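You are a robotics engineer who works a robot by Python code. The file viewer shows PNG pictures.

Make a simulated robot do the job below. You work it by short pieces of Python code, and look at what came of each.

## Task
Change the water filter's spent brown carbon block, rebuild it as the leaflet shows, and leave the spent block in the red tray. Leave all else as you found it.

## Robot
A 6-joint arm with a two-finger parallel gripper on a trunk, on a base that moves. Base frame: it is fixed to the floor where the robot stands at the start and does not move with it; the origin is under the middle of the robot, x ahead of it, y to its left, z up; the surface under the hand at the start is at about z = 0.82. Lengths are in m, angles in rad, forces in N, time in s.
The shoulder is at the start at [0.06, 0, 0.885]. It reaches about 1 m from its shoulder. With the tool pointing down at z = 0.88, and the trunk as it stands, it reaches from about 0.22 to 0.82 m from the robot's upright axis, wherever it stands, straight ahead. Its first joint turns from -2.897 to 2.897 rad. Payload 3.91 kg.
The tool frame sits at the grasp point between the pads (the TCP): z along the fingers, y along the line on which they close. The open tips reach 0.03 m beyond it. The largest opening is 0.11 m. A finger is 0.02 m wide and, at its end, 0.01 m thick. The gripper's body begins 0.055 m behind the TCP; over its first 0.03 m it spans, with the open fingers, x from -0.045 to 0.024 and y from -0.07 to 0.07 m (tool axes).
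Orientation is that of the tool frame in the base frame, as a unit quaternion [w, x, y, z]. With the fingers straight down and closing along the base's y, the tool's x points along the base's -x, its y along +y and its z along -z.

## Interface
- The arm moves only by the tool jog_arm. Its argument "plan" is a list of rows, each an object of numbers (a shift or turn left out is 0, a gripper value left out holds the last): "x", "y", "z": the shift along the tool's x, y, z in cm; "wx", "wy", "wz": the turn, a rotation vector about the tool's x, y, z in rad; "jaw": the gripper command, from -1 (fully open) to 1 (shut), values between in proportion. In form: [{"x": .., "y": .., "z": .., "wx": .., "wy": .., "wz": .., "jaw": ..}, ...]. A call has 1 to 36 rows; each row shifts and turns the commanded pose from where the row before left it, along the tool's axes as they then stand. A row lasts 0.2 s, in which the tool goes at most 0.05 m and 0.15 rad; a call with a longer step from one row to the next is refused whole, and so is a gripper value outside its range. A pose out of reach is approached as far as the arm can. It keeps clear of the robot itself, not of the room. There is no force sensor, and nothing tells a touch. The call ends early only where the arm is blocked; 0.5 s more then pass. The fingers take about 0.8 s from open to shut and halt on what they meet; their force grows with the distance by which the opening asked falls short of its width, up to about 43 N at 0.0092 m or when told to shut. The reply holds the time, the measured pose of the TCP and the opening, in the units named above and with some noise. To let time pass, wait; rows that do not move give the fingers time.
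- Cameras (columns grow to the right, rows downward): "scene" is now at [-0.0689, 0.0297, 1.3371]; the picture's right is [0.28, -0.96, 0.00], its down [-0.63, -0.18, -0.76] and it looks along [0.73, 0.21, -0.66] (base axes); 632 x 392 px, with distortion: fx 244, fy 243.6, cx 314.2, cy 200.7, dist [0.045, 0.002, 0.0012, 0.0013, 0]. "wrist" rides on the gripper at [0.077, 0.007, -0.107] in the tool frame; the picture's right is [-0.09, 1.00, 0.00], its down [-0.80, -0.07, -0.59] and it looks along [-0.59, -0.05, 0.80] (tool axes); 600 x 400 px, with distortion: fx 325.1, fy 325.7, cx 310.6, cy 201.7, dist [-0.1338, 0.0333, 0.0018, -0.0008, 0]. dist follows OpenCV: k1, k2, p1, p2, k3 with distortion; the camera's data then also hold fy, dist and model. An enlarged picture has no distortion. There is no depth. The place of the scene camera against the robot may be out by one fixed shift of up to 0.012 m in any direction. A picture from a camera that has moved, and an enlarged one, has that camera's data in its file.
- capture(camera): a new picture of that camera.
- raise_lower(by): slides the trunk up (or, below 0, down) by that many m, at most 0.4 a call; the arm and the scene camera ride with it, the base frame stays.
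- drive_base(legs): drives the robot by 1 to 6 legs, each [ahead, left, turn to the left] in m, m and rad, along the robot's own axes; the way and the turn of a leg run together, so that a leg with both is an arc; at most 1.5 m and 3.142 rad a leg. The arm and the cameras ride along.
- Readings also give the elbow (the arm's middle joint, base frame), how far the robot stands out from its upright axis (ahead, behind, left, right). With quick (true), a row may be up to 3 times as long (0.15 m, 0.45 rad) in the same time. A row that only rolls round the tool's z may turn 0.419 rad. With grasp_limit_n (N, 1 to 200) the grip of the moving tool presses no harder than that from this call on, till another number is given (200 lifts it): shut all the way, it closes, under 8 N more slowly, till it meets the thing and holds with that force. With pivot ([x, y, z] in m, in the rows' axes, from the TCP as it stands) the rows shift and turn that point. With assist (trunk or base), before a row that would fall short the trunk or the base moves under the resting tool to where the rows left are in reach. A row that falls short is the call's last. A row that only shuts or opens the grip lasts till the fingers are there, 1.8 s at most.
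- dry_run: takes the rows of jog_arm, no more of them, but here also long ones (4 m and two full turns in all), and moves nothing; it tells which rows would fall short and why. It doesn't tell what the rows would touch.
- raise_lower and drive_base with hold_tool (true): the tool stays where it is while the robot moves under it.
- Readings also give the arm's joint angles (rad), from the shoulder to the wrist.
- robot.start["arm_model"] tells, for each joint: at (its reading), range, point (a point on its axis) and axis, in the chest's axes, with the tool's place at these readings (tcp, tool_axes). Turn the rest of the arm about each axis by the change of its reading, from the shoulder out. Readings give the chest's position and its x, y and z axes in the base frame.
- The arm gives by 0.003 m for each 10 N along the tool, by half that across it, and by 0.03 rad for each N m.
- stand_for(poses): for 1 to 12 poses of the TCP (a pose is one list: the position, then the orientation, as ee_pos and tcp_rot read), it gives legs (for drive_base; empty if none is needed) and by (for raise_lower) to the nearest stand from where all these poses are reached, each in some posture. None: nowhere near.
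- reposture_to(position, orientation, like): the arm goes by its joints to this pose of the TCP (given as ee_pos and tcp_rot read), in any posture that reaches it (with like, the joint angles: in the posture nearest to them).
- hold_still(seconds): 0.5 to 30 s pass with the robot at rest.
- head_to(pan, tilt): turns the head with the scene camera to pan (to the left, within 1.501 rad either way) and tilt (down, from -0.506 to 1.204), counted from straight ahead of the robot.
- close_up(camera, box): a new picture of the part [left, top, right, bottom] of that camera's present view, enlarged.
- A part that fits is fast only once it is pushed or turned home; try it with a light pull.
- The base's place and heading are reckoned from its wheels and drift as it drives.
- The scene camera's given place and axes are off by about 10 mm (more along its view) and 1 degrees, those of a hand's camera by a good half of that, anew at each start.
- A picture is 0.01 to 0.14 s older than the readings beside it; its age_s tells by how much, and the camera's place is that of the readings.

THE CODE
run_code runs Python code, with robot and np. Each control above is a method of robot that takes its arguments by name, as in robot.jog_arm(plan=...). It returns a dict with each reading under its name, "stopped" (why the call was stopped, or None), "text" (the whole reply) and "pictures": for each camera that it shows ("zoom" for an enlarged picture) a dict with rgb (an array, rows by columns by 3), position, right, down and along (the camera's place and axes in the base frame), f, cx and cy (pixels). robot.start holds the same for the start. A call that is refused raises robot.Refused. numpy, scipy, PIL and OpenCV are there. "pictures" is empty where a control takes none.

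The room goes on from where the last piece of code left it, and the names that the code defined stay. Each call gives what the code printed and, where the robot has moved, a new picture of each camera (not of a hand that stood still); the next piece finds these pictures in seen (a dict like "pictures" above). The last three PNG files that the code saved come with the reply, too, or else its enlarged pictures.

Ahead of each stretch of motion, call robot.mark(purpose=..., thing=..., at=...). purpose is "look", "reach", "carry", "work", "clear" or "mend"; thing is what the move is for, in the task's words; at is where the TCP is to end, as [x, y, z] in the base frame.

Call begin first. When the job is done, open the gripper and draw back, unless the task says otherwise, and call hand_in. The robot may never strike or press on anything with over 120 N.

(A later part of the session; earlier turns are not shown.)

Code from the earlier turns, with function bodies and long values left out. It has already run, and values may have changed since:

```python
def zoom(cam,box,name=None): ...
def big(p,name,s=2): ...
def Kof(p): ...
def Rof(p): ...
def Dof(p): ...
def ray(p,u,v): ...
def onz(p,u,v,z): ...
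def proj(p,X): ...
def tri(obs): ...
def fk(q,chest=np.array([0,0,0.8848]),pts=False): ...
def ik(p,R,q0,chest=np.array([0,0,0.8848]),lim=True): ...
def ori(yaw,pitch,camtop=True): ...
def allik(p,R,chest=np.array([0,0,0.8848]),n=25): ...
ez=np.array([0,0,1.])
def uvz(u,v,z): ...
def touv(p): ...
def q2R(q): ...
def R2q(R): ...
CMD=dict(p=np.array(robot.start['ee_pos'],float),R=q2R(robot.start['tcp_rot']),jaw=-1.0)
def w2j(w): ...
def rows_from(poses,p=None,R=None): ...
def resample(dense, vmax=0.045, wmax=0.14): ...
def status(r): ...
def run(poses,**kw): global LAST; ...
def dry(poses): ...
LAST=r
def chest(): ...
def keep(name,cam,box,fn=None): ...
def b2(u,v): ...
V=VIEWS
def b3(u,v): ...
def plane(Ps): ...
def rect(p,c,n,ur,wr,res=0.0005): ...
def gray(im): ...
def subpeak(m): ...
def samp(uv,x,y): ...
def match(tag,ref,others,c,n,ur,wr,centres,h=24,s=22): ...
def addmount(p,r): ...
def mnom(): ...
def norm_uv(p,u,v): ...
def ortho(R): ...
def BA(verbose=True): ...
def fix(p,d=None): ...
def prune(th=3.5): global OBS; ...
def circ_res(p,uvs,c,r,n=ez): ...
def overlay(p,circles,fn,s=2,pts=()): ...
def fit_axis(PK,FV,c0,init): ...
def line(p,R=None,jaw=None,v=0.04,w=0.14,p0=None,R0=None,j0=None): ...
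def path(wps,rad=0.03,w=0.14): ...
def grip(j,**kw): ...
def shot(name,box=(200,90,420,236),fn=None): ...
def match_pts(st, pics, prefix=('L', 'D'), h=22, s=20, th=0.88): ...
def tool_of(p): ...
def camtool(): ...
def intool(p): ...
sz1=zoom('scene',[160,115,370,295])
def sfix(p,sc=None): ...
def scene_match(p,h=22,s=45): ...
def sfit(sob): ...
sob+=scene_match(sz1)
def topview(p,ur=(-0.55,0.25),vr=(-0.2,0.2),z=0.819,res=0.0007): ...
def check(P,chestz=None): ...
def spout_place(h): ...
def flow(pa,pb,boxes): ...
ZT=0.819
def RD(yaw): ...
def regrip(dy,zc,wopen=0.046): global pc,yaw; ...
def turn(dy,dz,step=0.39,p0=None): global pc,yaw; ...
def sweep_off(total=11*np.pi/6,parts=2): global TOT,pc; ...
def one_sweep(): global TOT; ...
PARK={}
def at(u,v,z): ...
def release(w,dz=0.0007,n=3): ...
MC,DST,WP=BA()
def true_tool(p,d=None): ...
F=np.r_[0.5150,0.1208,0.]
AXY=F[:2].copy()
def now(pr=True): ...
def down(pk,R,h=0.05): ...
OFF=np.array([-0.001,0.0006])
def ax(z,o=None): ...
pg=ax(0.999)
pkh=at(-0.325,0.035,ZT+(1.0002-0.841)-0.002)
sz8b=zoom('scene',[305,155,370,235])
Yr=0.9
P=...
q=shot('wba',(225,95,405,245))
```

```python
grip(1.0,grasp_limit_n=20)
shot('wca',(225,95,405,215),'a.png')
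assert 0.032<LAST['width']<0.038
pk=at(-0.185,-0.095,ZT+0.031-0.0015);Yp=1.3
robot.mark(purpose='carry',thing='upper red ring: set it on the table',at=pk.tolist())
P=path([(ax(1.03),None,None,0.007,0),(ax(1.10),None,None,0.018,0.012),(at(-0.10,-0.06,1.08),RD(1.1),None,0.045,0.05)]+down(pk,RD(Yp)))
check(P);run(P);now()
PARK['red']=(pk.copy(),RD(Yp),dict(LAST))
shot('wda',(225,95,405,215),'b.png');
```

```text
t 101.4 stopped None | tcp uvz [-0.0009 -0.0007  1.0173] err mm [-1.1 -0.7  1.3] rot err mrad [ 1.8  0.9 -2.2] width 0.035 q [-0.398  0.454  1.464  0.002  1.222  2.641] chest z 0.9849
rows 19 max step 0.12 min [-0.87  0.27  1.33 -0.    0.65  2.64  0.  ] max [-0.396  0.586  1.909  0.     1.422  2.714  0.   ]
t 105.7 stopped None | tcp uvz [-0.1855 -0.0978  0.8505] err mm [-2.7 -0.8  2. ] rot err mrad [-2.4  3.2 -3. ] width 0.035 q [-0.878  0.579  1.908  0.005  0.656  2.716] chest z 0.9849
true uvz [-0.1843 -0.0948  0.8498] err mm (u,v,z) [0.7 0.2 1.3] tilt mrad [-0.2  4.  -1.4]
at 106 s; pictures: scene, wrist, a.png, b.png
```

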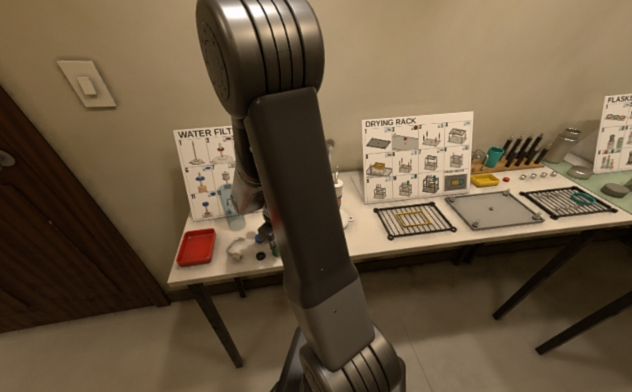

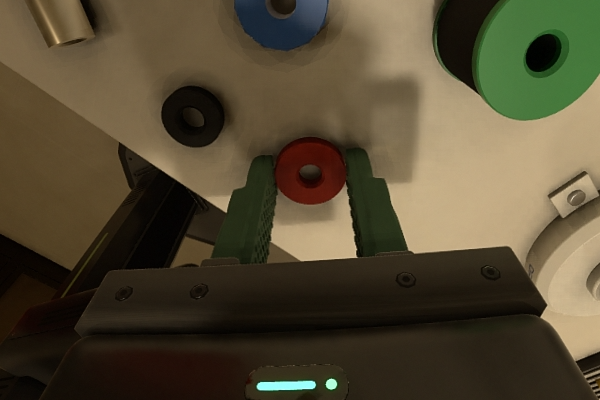

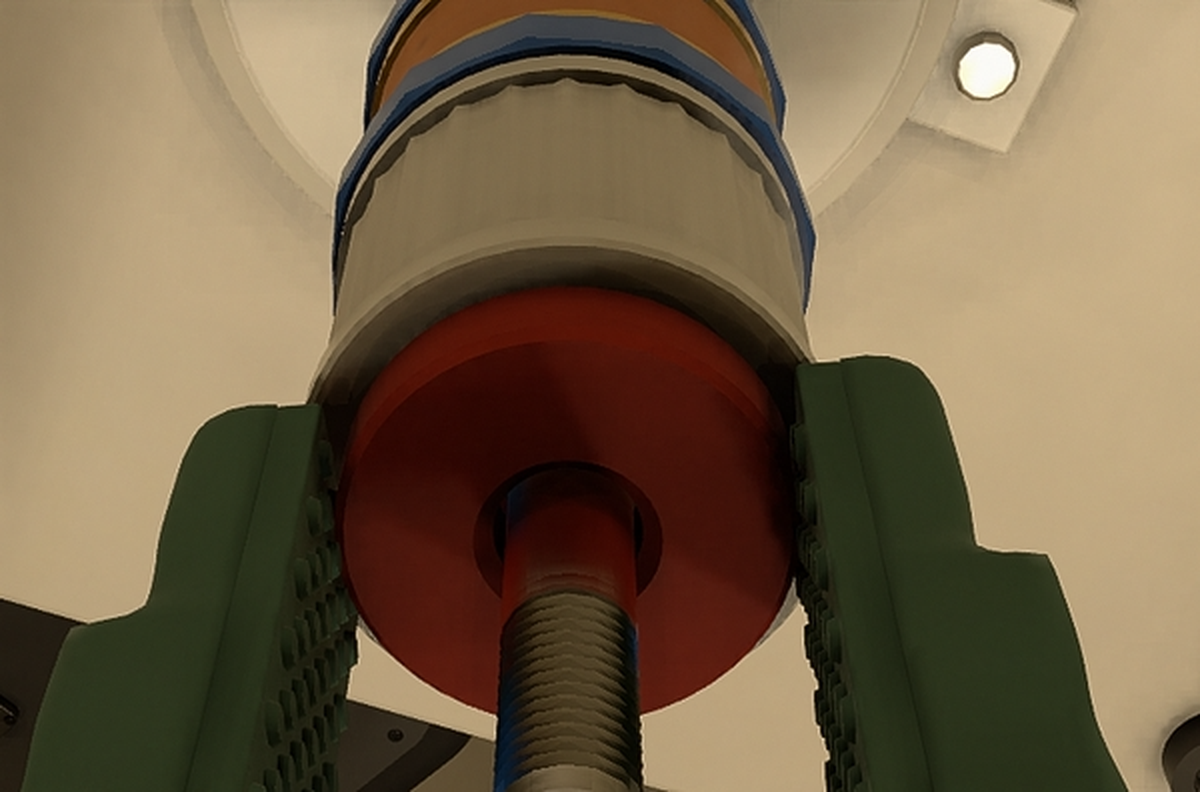

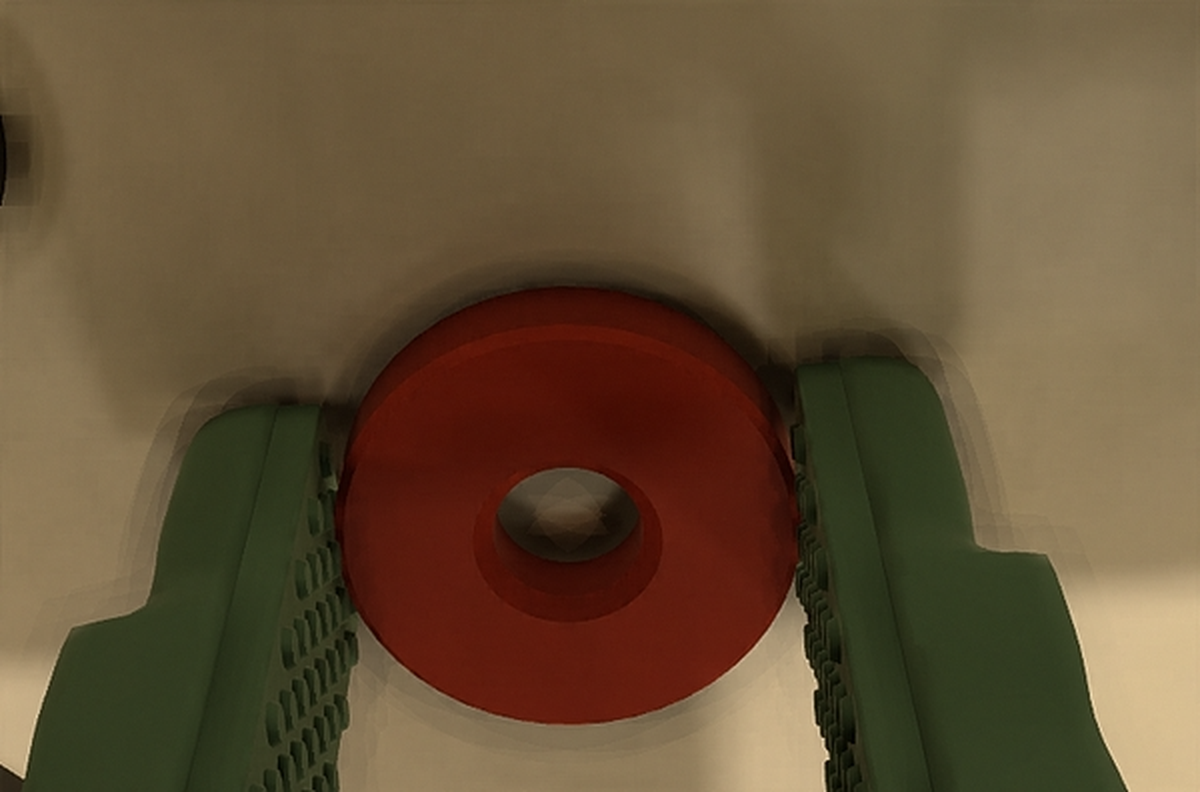

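```python
TH=0.6;YF=0.714
def RP(yaw): return ori(yaw,TH)
def fwd(yaw): return np.array([np.cos(yaw),np.sin(yaw),0])
def side(c,zb,yaw,h,dl):
    R=RP(yaw);return np.r_[c[:2],zb+h]+dl*fwd(yaw)-R@np.array([-0.01,0,0.03])
robot.mark(purpose='clear',thing='upper red ring',at=(pk+ez*0.06).tolist())
release(0.048)
shot('wea',(225,95,405,215),'a.png');
pw=side(F,0.946,YF,0.005,0.004)
robot.mark(purpose='reach',thing='white cartridge of the water filter',at=pw.tolist())
P=path([(pk+ez*0.05,None,None,0.03),(at(-0.07,-0.11,0.99),ori(1.05,1.0),w2j(0.062),0.047,0.05),(pw-fwd(YF)*0.065+ez*0.02,RP(YF),None,0.04,0.025),(pw-fwd(YF)*0.02,None,None,0.025,0.01),(pw,None,None,0.012)])
check(P);print(robot.dry_run(plan=rows_from(P))['text'])
for p,R,_ in P: print(touv(p+R@np.array([0,0,0.03])),touv(p+R@np.array([0.083,0.007,-0.115])),touv(p+R@np.array([0.024,0.07,-0.055])))
```

```text
t 106.6 stopped None | tcp uvz [-0.1852 -0.0982  0.8509] err mm [-3.  -1.3  1.7] rot err mrad [-2.4  3.2 -3. ] width 0.0481 q [-0.878  0.578  1.909  0.005  0.656  2.717] chest z 0.9849
rows 14 max step 0.23 min [-0.87  0.14  1.88  0.    0.56  1.22  0.  ] max [0.075 0.54  1.985 1.472 0.787 2.713 0.   ]
every row is in reach
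[-0.185  -0.095   0.8378] [-0.2427 -0.035   0.9828] [-0.1568 -0.0266  0.9228]
[-0.1796 -0.0957  0.8661] [-0.2374 -0.0357  1.0111] [-0.1515 -0.0273  0.9511]
[-0.1625 -0.0954  0.8885] [-0.2051 -0.0466  1.0427] [-0.1239 -0.0368  0.9766]
[-0.1391 -0.0957  0.9097] [-0.166  -0.0602  1.0709] [-0.09   -0.048   0.9992]
[-0.1154 -0.0961  0.9313] [-0.1268 -0.0751  1.0969] [-0.0564 -0.0598  1.0203]
[-0.0906 -0.094   0.9504] [-0.0872 -0.0888  1.1175] [-0.0226 -0.0697  1.0368]
[-0.0661 -0.0878  0.9627] [-0.0522 -0.0995  1.1289] [ 0.0087 -0.0768  1.0463]
[-0.0423 -0.0787  0.9699] [-0.0227 -0.1079  1.1333] [ 0.0366 -0.0825  1.0503]
[-0.0173 -0.0674  0.9741] [ 0.0062 -0.1143  1.1328] [ 0.0641 -0.0859  1.0498]
[ 0.004  -0.0543  0.9766] [ 0.0296 -0.1186  1.1289] [ 0.0864 -0.0872  1.0462]
[ 0.0089 -0.0331  0.9699] [ 0.0347 -0.1016  1.1203] [ 0.0913 -0.0695  1.0377]
[ 0.0037 -0.0135  0.9613] [ 0.0294 -0.082   1.1116] [ 0.086  -0.0499  1.0291]
[ 0.0004 -0.0016  0.9593] [ 0.0262 -0.0701  1.1096] [ 0.0828 -0.038   1.0271]
[-0.0025  0.0093  0.9593] [ 0.0232 -0.0591  1.1096] [ 0.0798 -0.0271  1.0271]
at 107 s; pictures: scene, wrist, a.png
```

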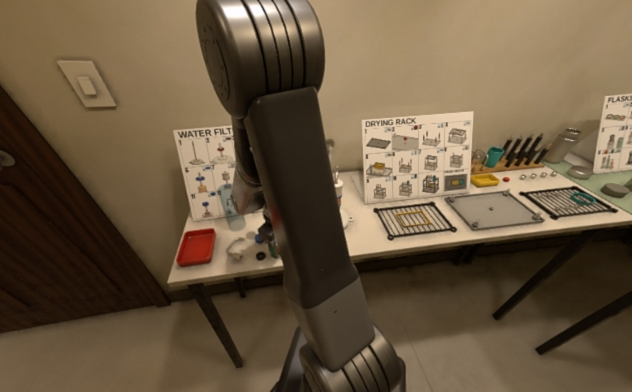

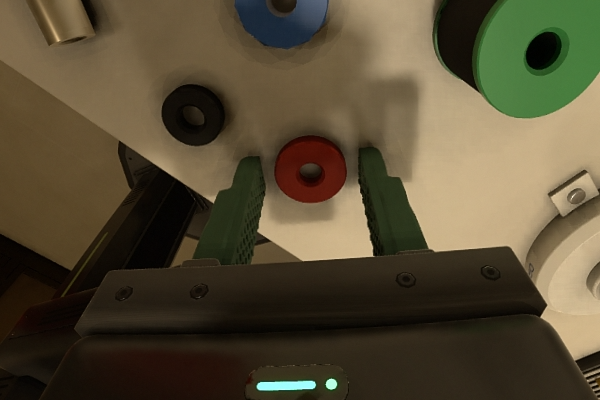

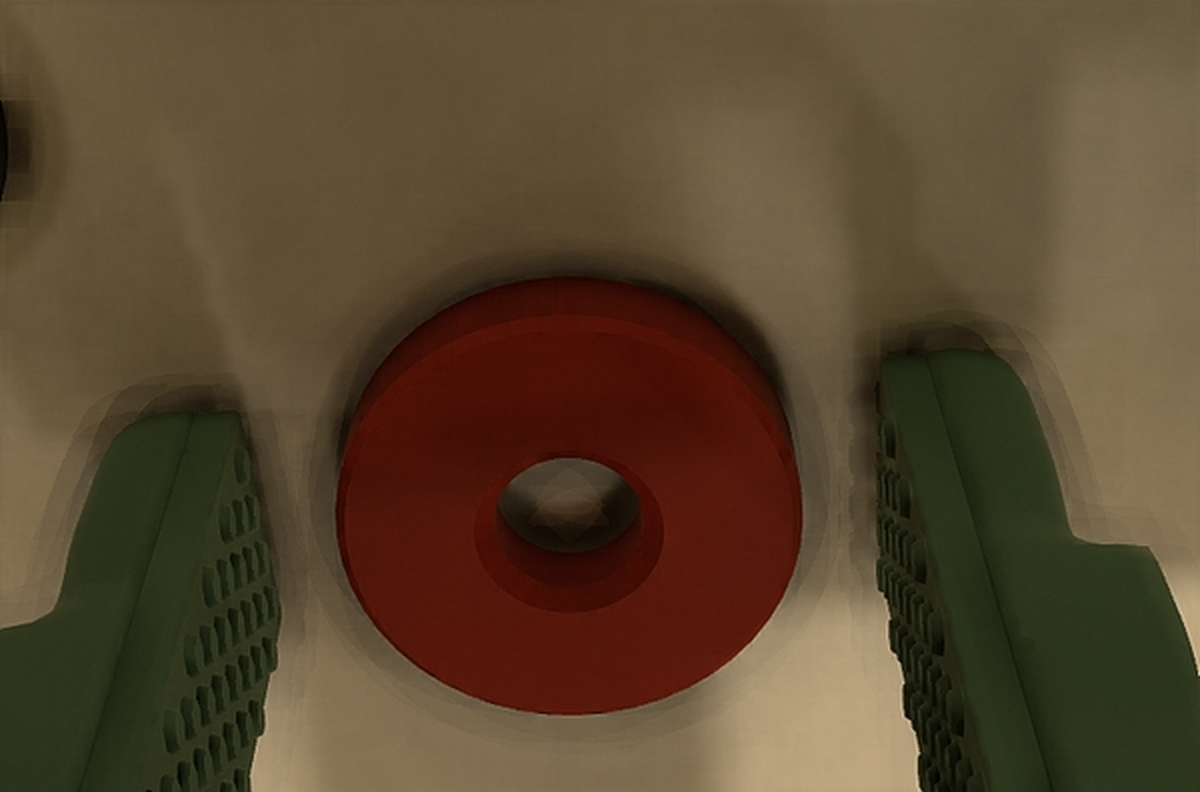

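```python
run(P);now()
q=shot('wfa',(190,40,440,260));overlay(q,[(np.r_[AXY,0.986],0.022),(np.r_[AXY,0.946],0.022),(np.r_[AXY,1.0456],0.0032)],'a.png')
szf=zoom('scene',[295,140,375,240]);overlay(sfix(szf),[(np.r_[AXY,0.986],0.022),(np.r_[AXY,0.946],0.022),(np.r_[AXY,1.0456],0.0032)],'b.png')
```

```text
t 110.2 stopped None | tcp uvz [ 0.0042 -0.016   0.9772] err mm [-1.2 -0.8  1. ] rot err mrad [-1.7  1.8  1.7] width 0.0622 q [-0.021  0.351  1.88   1.457  0.559  1.262] chest z 0.9849
true uvz [ 0.0047 -0.0147  0.9777] err mm (u,v,z) [ 0.8 -0.1  1.5] tilt mrad [-3.4  1.9  1.8]
at 110 s; pictures: scene, wrist, a.png, b.png
```

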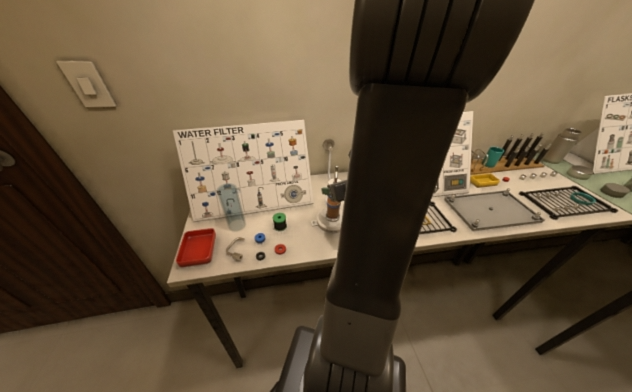

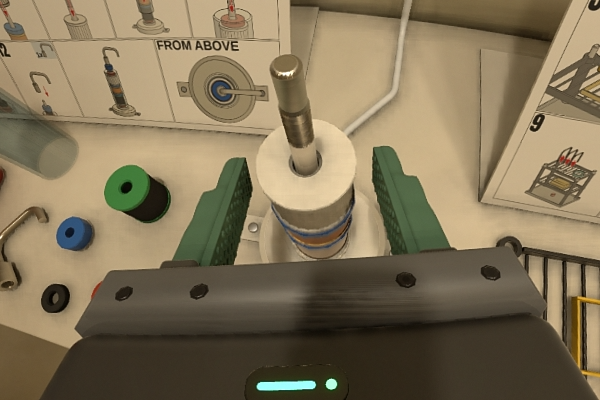

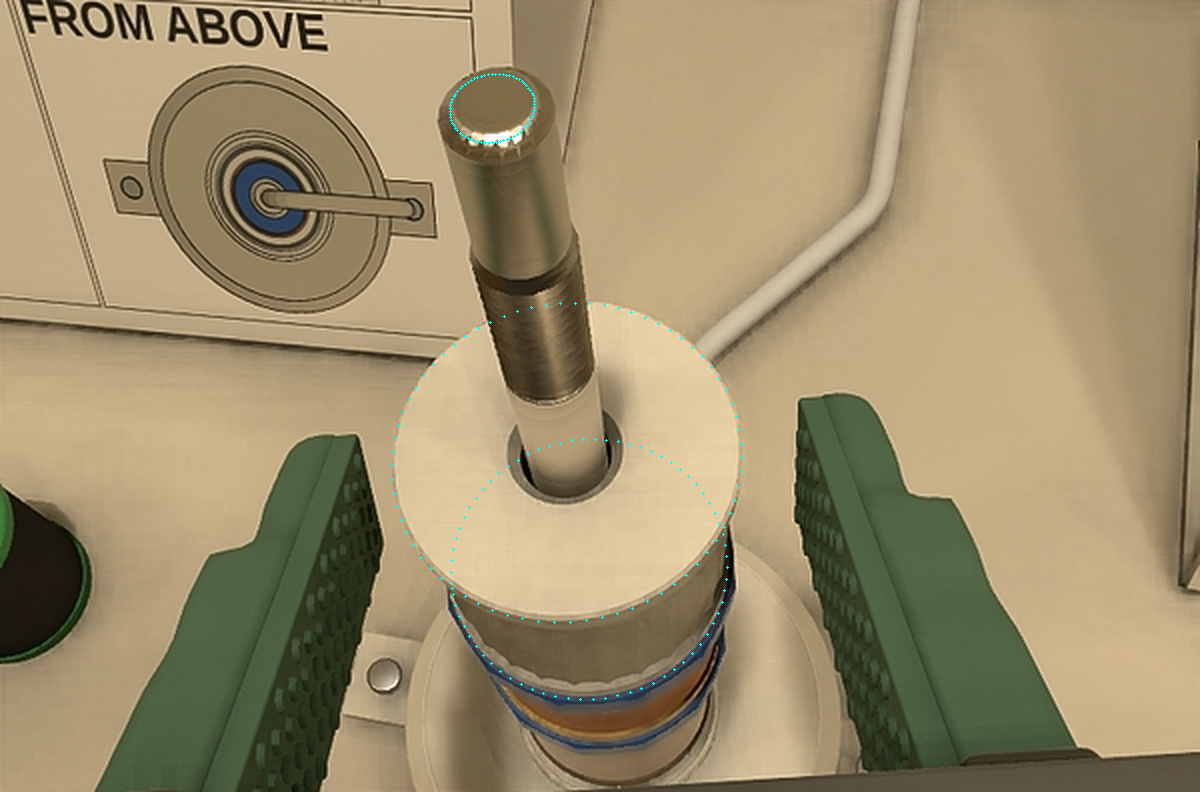

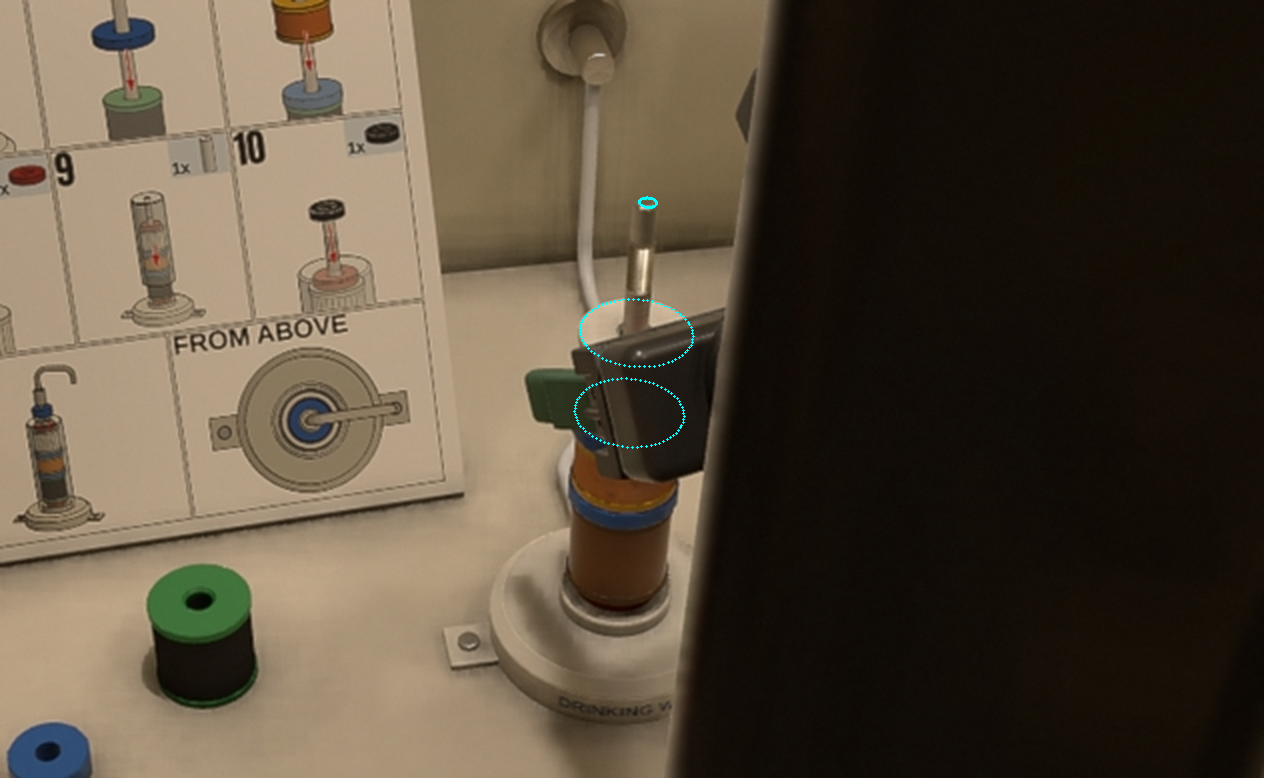

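```python
grip(1.0,grasp_limit_n=20)
shot('wga',(190,40,440,260),'a.png')
assert 0.038<LAST['width']<0.046
def off_rod(name,zb,h,dl,spot,yp,press=0.001):
    p0=CMD['p'].copy();pk=side(at(*spot,0),ZT-press,yp,h,dl)
    top=p0+ez*(1.0456+0.022-zb)
    mid=pk*0.7+top*0.3;mid[2]=top[2]-0.025
    robot.mark(purpose='carry',thing=name+': slide it off the rod and set it on the table',at=pk.tolist())
    P=path([(p0+ez*0.012,None,None,0.007,0),(top,None,None,0.022,0.012),(mid,RP((YF+yp)/2),None,0.04,0.04)]+down(pk,RP(yp),0.07))
    return P,pk
P,pk=off_rod('white cartridge',0.946,0.005,0.004,(0.10,-0.09),0.6)
check(P);print(robot.dry_run(plan=rows_from(P))['text'])
for p,R,_ in P: print(touv(p+R@np.array([-0.01,0,0.03])-0.004*fwd(YF)-ez*0.005))
```

```text
t 112.1 stopped None | tcp uvz [ 0.0046 -0.0161  0.9772] err mm [-1.1 -1.2  1. ] rot err mrad [-2.4 -1.3  1.1] width 0.0409 q [-0.017  0.353  1.881  1.466  0.562  1.251] chest z 0.9849
rows 19 max step 0.24 min [-0.1   0.11  1.76  0.96  0.56  0.5   0.  ] max [0.451 0.728 2.001 1.776 0.82  1.907 0.   ]
every row is in reach
[0.     0.     0.9529]
[0.     0.     0.9606]
[0.     0.     0.9785]
[0.     0.     1.0003]
[0.     0.     1.0221]
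[0.     0.     1.0439]
[ 0.0028 -0.0026  1.0644]
[ 0.0242 -0.0218  1.0589]
[ 0.0522 -0.0471  1.0473]
[ 0.0736 -0.0662  1.0184]
[ 0.0835 -0.075   0.9738]
[ 0.0921 -0.0825  0.9302]
[ 0.0981 -0.0878  0.898 ]
[ 0.1001 -0.0896  0.8768]
[ 0.1004 -0.0899  0.857 ]
[ 0.1004 -0.0899  0.8373]
[ 0.1004 -0.0899  0.8259]
[ 0.1004 -0.0899  0.822 ]
[ 0.1004 -0.0899  0.818 ]
at 112 s; pictures: scene, wrist, a.png
```

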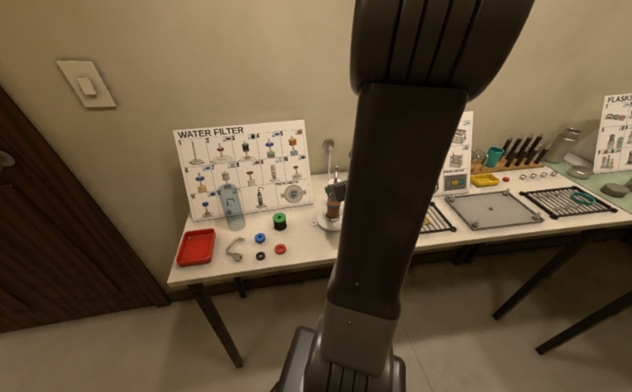

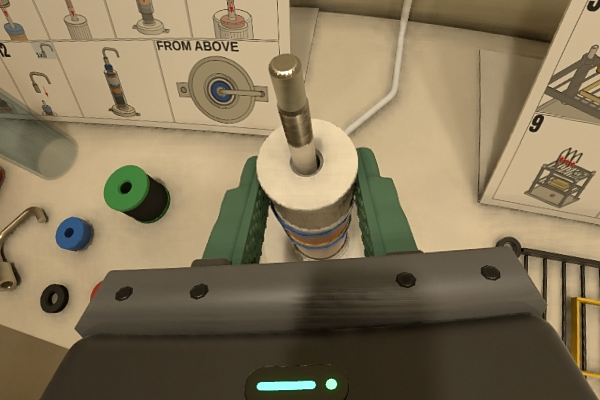

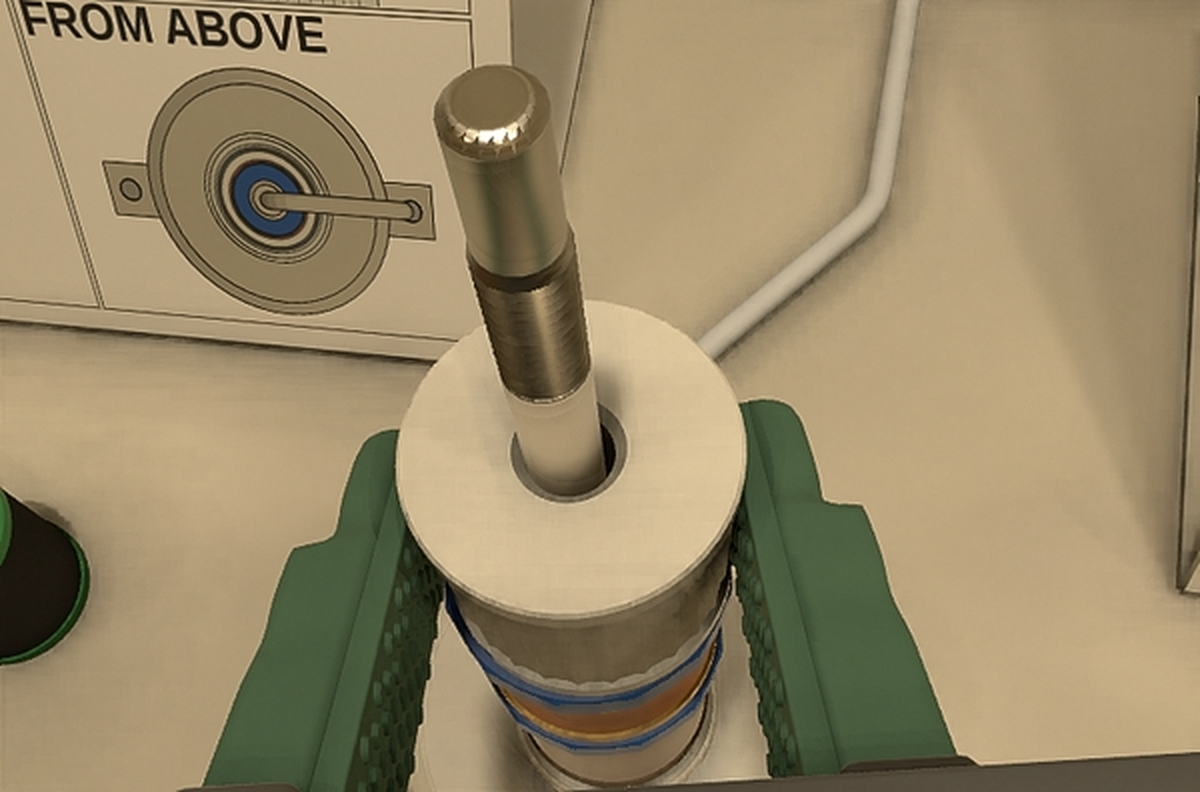

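```python
def rgt(yaw): return np.array([np.sin(yaw),-np.cos(yaw),0])
SOFF=-0.0007*rgt(YF)
def off_rod(name,zb,h,dl,spot,yp,press=0.001,o=np.zeros(3)):
    p0=CMD['p'].copy()+o;pk=side(at(*spot,0),ZT-press,yp,h,dl)
    top=p0+ez*(1.0456+0.032-zb)
    mid=pk*0.7+top*0.3;mid[2]=top[2]-0.035
    robot.mark(purpose='carry',thing=name+': slide it off the rod and set it on the table',at=pk.tolist())
    P=path([(p0+ez*0.012,None,None,0.007,0),(top,None,None,0.022,0.012),(mid,RP((YF+yp)/2),None,0.04,0.04)]+down(pk,RP(yp),0.07))
    return P,pk
P,pk=off_rod('white cartridge',0.946,0.005,0.004,(0.10,-0.09),0.6,o=SOFF)
run(P);now()
PARK['white']=(pk.copy(),RP(0.6),dict(LAST))
shot('wha',(225,95,405,255),'a.png');
```

```text
t 116.4 stopped None | tcp uvz [ 0.1039 -0.1064  0.8496] err mm [-0.6 -2.1  1.4] rot err mrad [-1.9 -1.1  0.2] width 0.0409 q [0.45  0.717 2.005 1.773 0.82  0.501] chest z 0.9838
true uvz [ 0.1048 -0.1056  0.8493] err mm (u,v,z) [ 2.5 -0.7  1.1] tilt mrad [-0.8 -2.  -0.4]
at 116 s; pictures: scene, wrist, a.png
```

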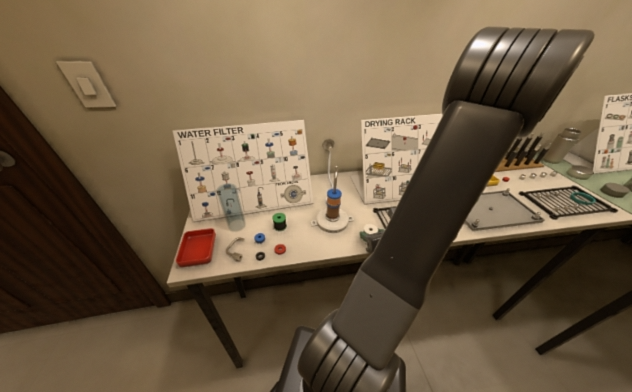

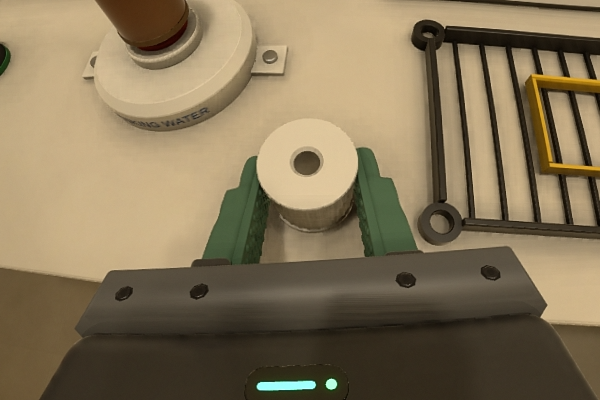

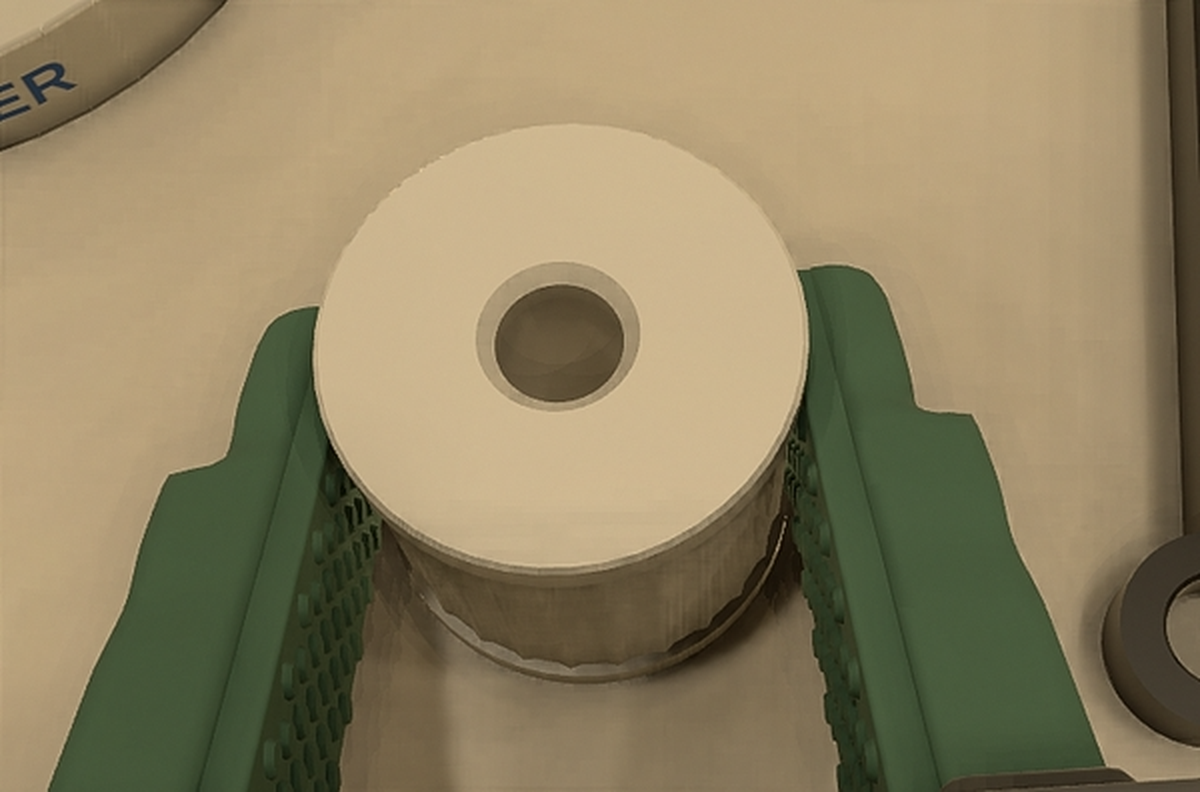

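```python
robot.mark(purpose='clear',thing='white cartridge',at=(pk+ez*0.06).tolist())
release(0.058,dz=0.0)
shot('wia',(225,95,405,255),'a.png');
szg=zoom('scene',[310,175,358,232]);big(szg,'b.png',3)
```

```text
t 118.3 stopped None | tcp uvz [ 0.1024 -0.1055  0.85  ] err mm [-0.5 -0.4  1.8] rot err mrad [-1.  -0.8 -1.5] width 0.0583 q [0.45  0.719 2.009 1.777 0.82  0.496] chest z 0.9837
at 118 s; pictures: scene, wrist, a.png, b.png
```

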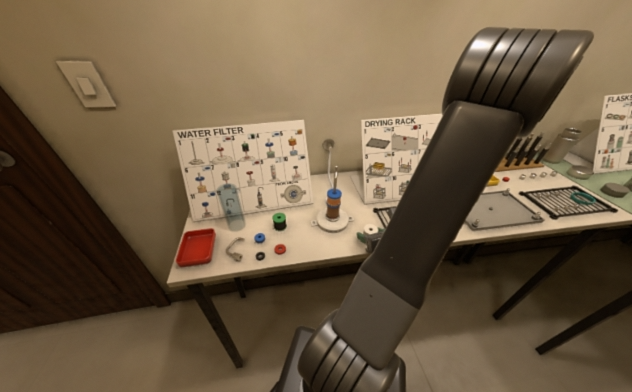

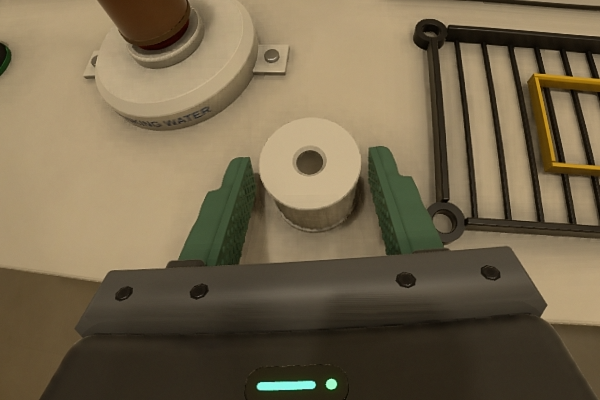

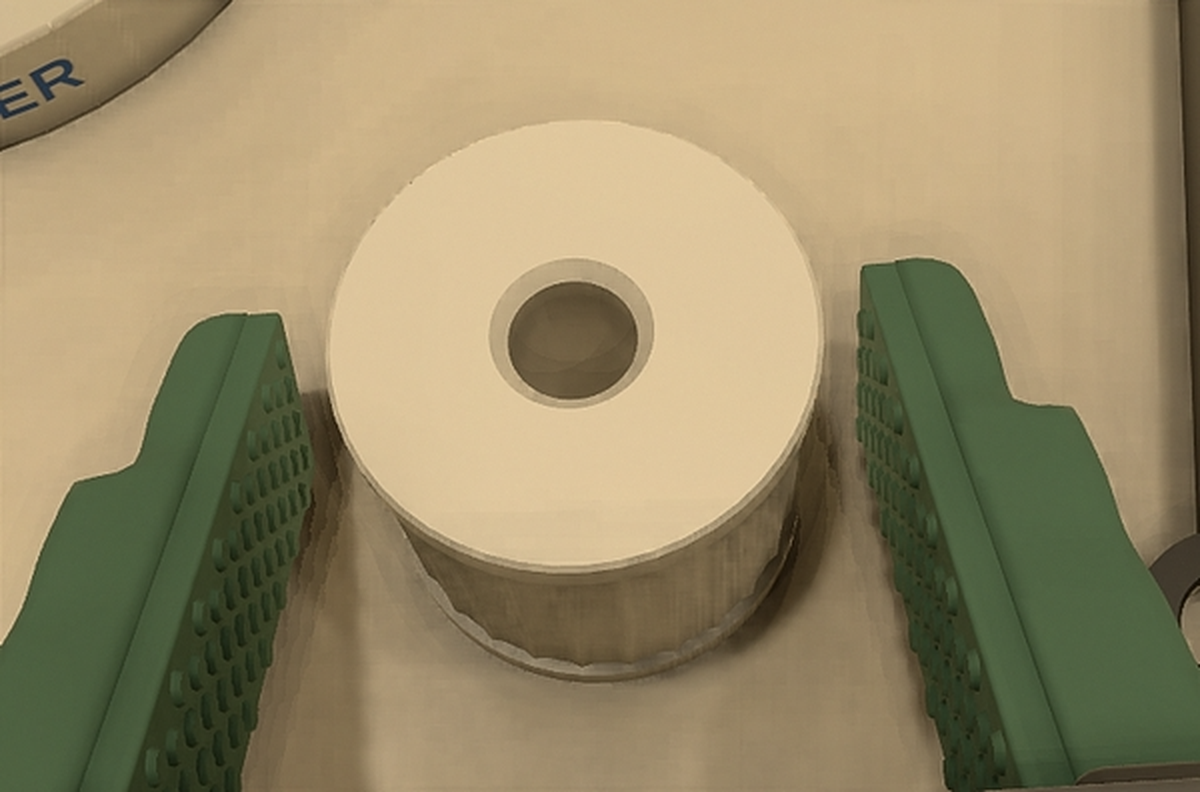

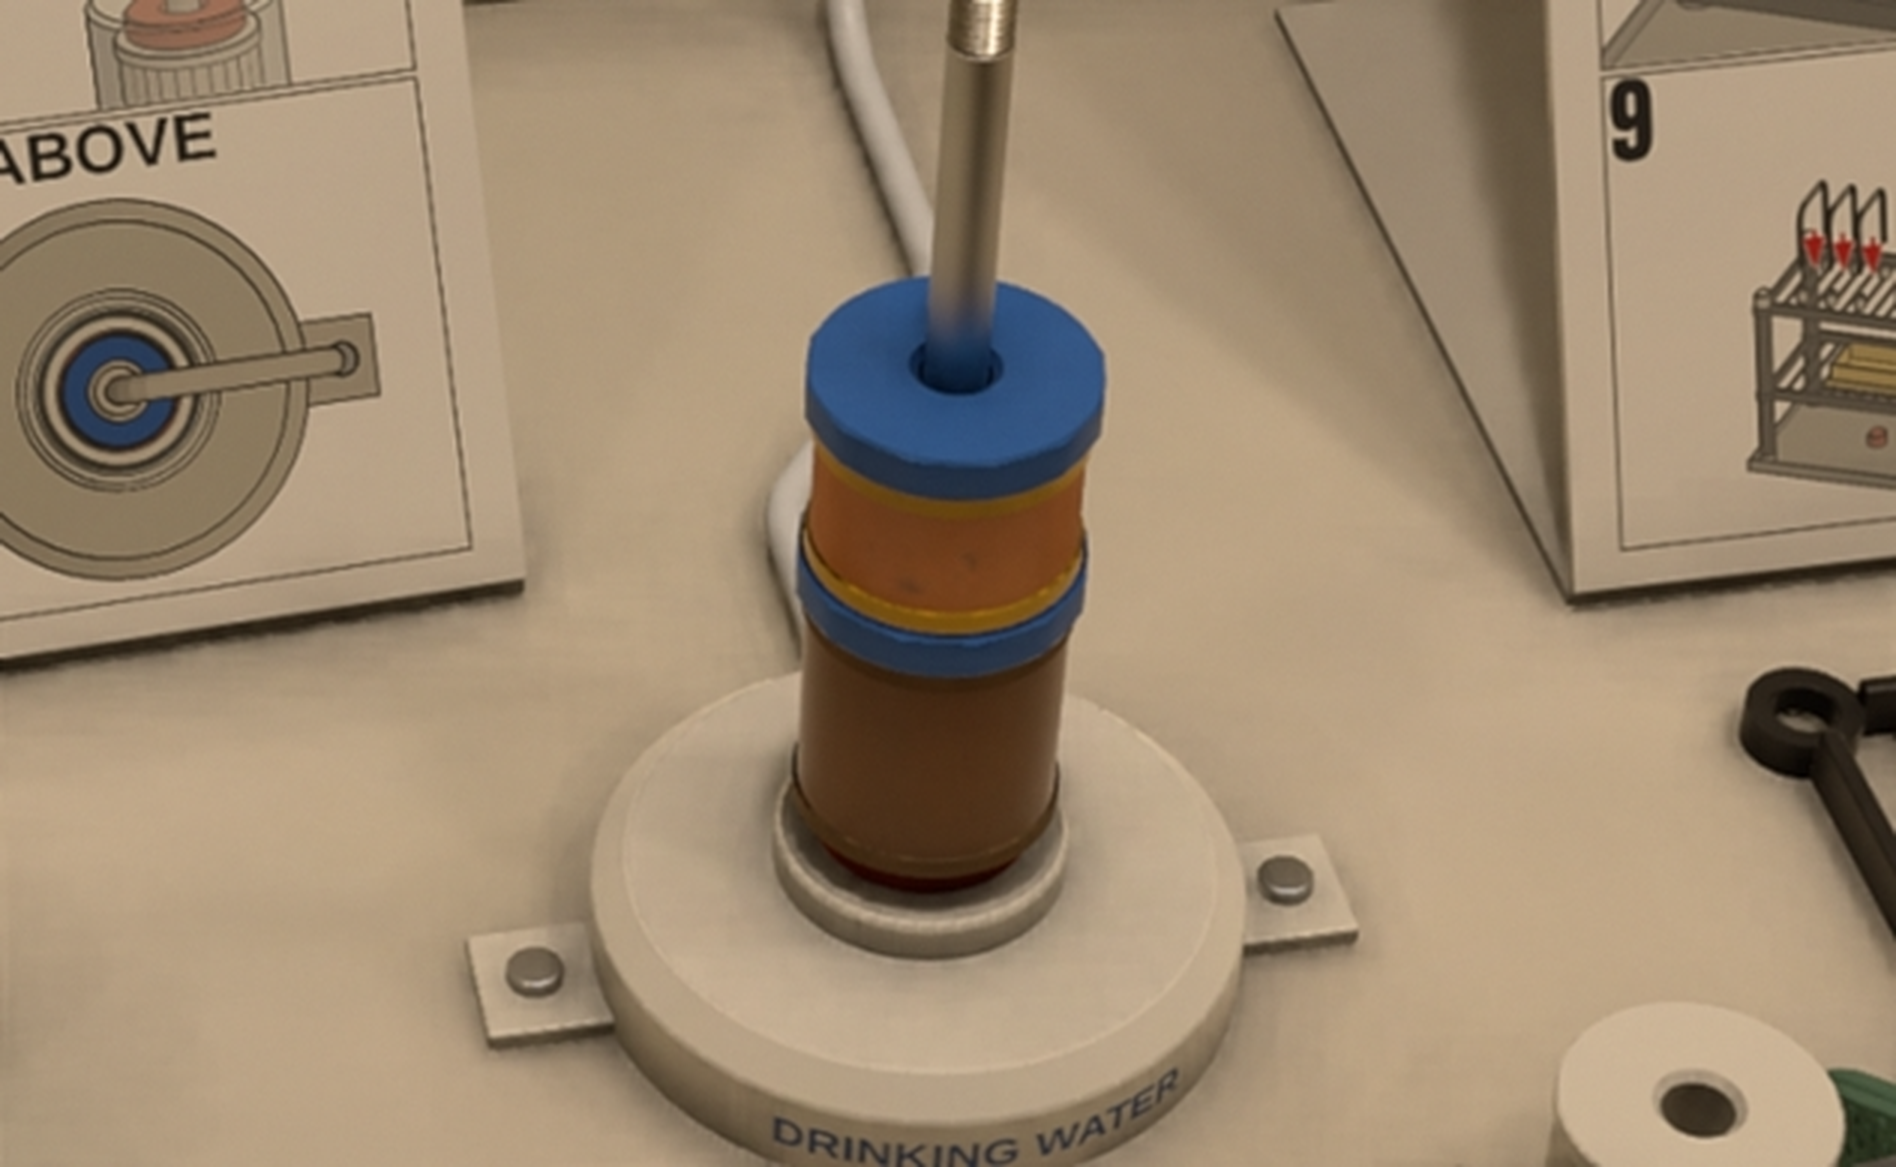

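```python
def b3s(u,v): return b3(u,v)
sob2=sob[3:]+[(szg,WP['lugL'],b3(535,968)),(szg,WP['lugR'],b3(1286,877)),(sz1,WP['gh'],b2(690,441)),(sz8b,WP['tip'],b2(628,112))]
SC=sfit(sob2)
def zcyl(p,u,v,r):
    d=ray(p,u,v);o=p['position']-F
    a=d[:2]@d[:2];b=2*o[:2]@d[:2];c=o[:2]@o[:2]-r*r
    t=(-b-np.sqrt(b*b-4*a*c))/(2*a);return (o+t*d)[2]
g=sfix(szg)
for n,(u,v,r) in dict(b2top=(958,466,.0228),b2bot=(955,500,.0228),b1top=(950,646,.0228),b1bot=(948,677,.0228),brownbot=(935,876,.022),redbot=(930,891,.018),bosstop=(925,925,.025),bossbot=(922,958,.025),basetop=(920,1073,.0494)).items(): print(n,round(zcyl(g,*b3(u,v),r),4))
q=fix(V['wfa'])
for n,(u,v,r) in dict(wtop=(570,618,.022),wbot=(585,700,.022),b2bot=(592,713,.0228),b1top=(605,745,.0228)).items(): print(n,round(zcyl(q,*b2(u,v),r),4))
```

```text
18 [ 2.8749  7.5602 -1.79   -4.9418 12.26   -2.7809] [-0.2 -0.4 -0.3 -0.1  0.3 -0.1  0.5 -0.1  0.5  0.2  0.7  0.1  0.4 -0.1  0.   0.   0.2  0.3 -0.2 -0.3 -0.   0.1 -0.3 -0.2  0.2  0.3  0.3 -0.1 -1.3
  0.6 -1.6 -0.2 -1.   2.   0.7 -0.6]
b2top 0.946
b2bot 0.9393
b1top 0.9094
b1bot 0.9028
brownbot 0.8581
redbot 0.8506
bosstop 0.8499
bossbot 0.8422
basetop 0.8411
wtop 0.9875
wbot 0.9453
b2bot 0.9397
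b1top 0.913
at 118 s; pictures: none, as the robot has not moved
```

```python
def to_rod(name,zb,h,dl,w=0.060,yaw0=None,up=0.055):
    pg=side(F,zb,YF,h,dl)+SOFF
    robot.mark(purpose='reach',thing=name+' of the water filter',at=pg.tolist())
    pre=pg-fwd(YF)*0.06+ez*0.025
    p1=CMD['p']+ez*up
    return path([(p1,None,None,0.03,0.025),(pre,RP(YF),w2j(w),0.045,0.03),(pg-fwd(YF)*0.018+ez*0.003,None,None,0.025,0.01),(pg,None,None,0.009)]),pg
P,pg=to_rod('upper blue disc',0.9387,0.0,0.002)
check(P)
for p,R,_ in P: print(touv(p+R@np.array([-0.01,-0.04,0.03])),touv(p+R@np.array([-0.01,0.04,0.03])))
```

```text
rows 10 max step 0.15 min [-0.01  0.28  1.9   1.43  0.57  0.58  0.  ] max [0.437 0.663 2.006 1.734 0.804 1.216 0.   ]
[ 0.0599 -0.092   0.8402] [ 0.139  -0.0801  0.8402]
[ 0.0583 -0.0915  0.8673] [ 0.1374 -0.0795  0.8673]
[ 0.044  -0.0872  0.8941] [ 0.1229 -0.0736  0.8941]
[ 0.016  -0.0788  0.9226] [ 0.0943 -0.0621  0.9226]
[-0.0093 -0.0707  0.9482] [ 0.0683 -0.0514  0.9482]
[-0.0261 -0.0555  0.9562] [ 0.0511 -0.0346  0.9562]
[-0.0324 -0.036   0.9471] [ 0.0448 -0.0151  0.9471]
[-0.0355 -0.0246  0.942 ] [ 0.0417 -0.0037  0.942 ]
[-0.0376 -0.0167  0.9401] [0.0396 0.0042 0.9401]
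[-0.0398 -0.0087  0.9387] [0.0374 0.0122 0.9387]
at 118 s; pictures: none, as the robot has not moved
```

```python
run(P);pt,Rt,_=now()
print('corner',touv(pt+Rt@np.array([-0.01,0,0.03])))
q=shot('wja',(200,20,430,260));overlay(q,[(np.r_[AXY,0.9467],0.0228),(np.r_[AXY,1.0456],0.0032)],'a.png')
q=shot('wjb',(225,125,405,245),'b.png')
big(zoom('scene',[312,175,360,215]),'c.png')
```

```text
t 120.9 stopped None | tcp uvz [ 0.0035 -0.016   0.9647] err mm [0.5 0.6 0.8] rot err mrad [-2.3  3.5  2. ] width 0.0593 q [-0.01   0.38   1.894  1.52   0.564  1.182] chest z 0.9834
true uvz [ 0.0035 -0.0172  0.9643] err mm (u,v,z) [-0.3 -0.5  0.5] tilt mrad [-1.6  2.2  1.7]
corner [-0.0015  0.0012  0.9391]
at 121 s; pictures: scene, wrist, a.png, b.png, c.png
```

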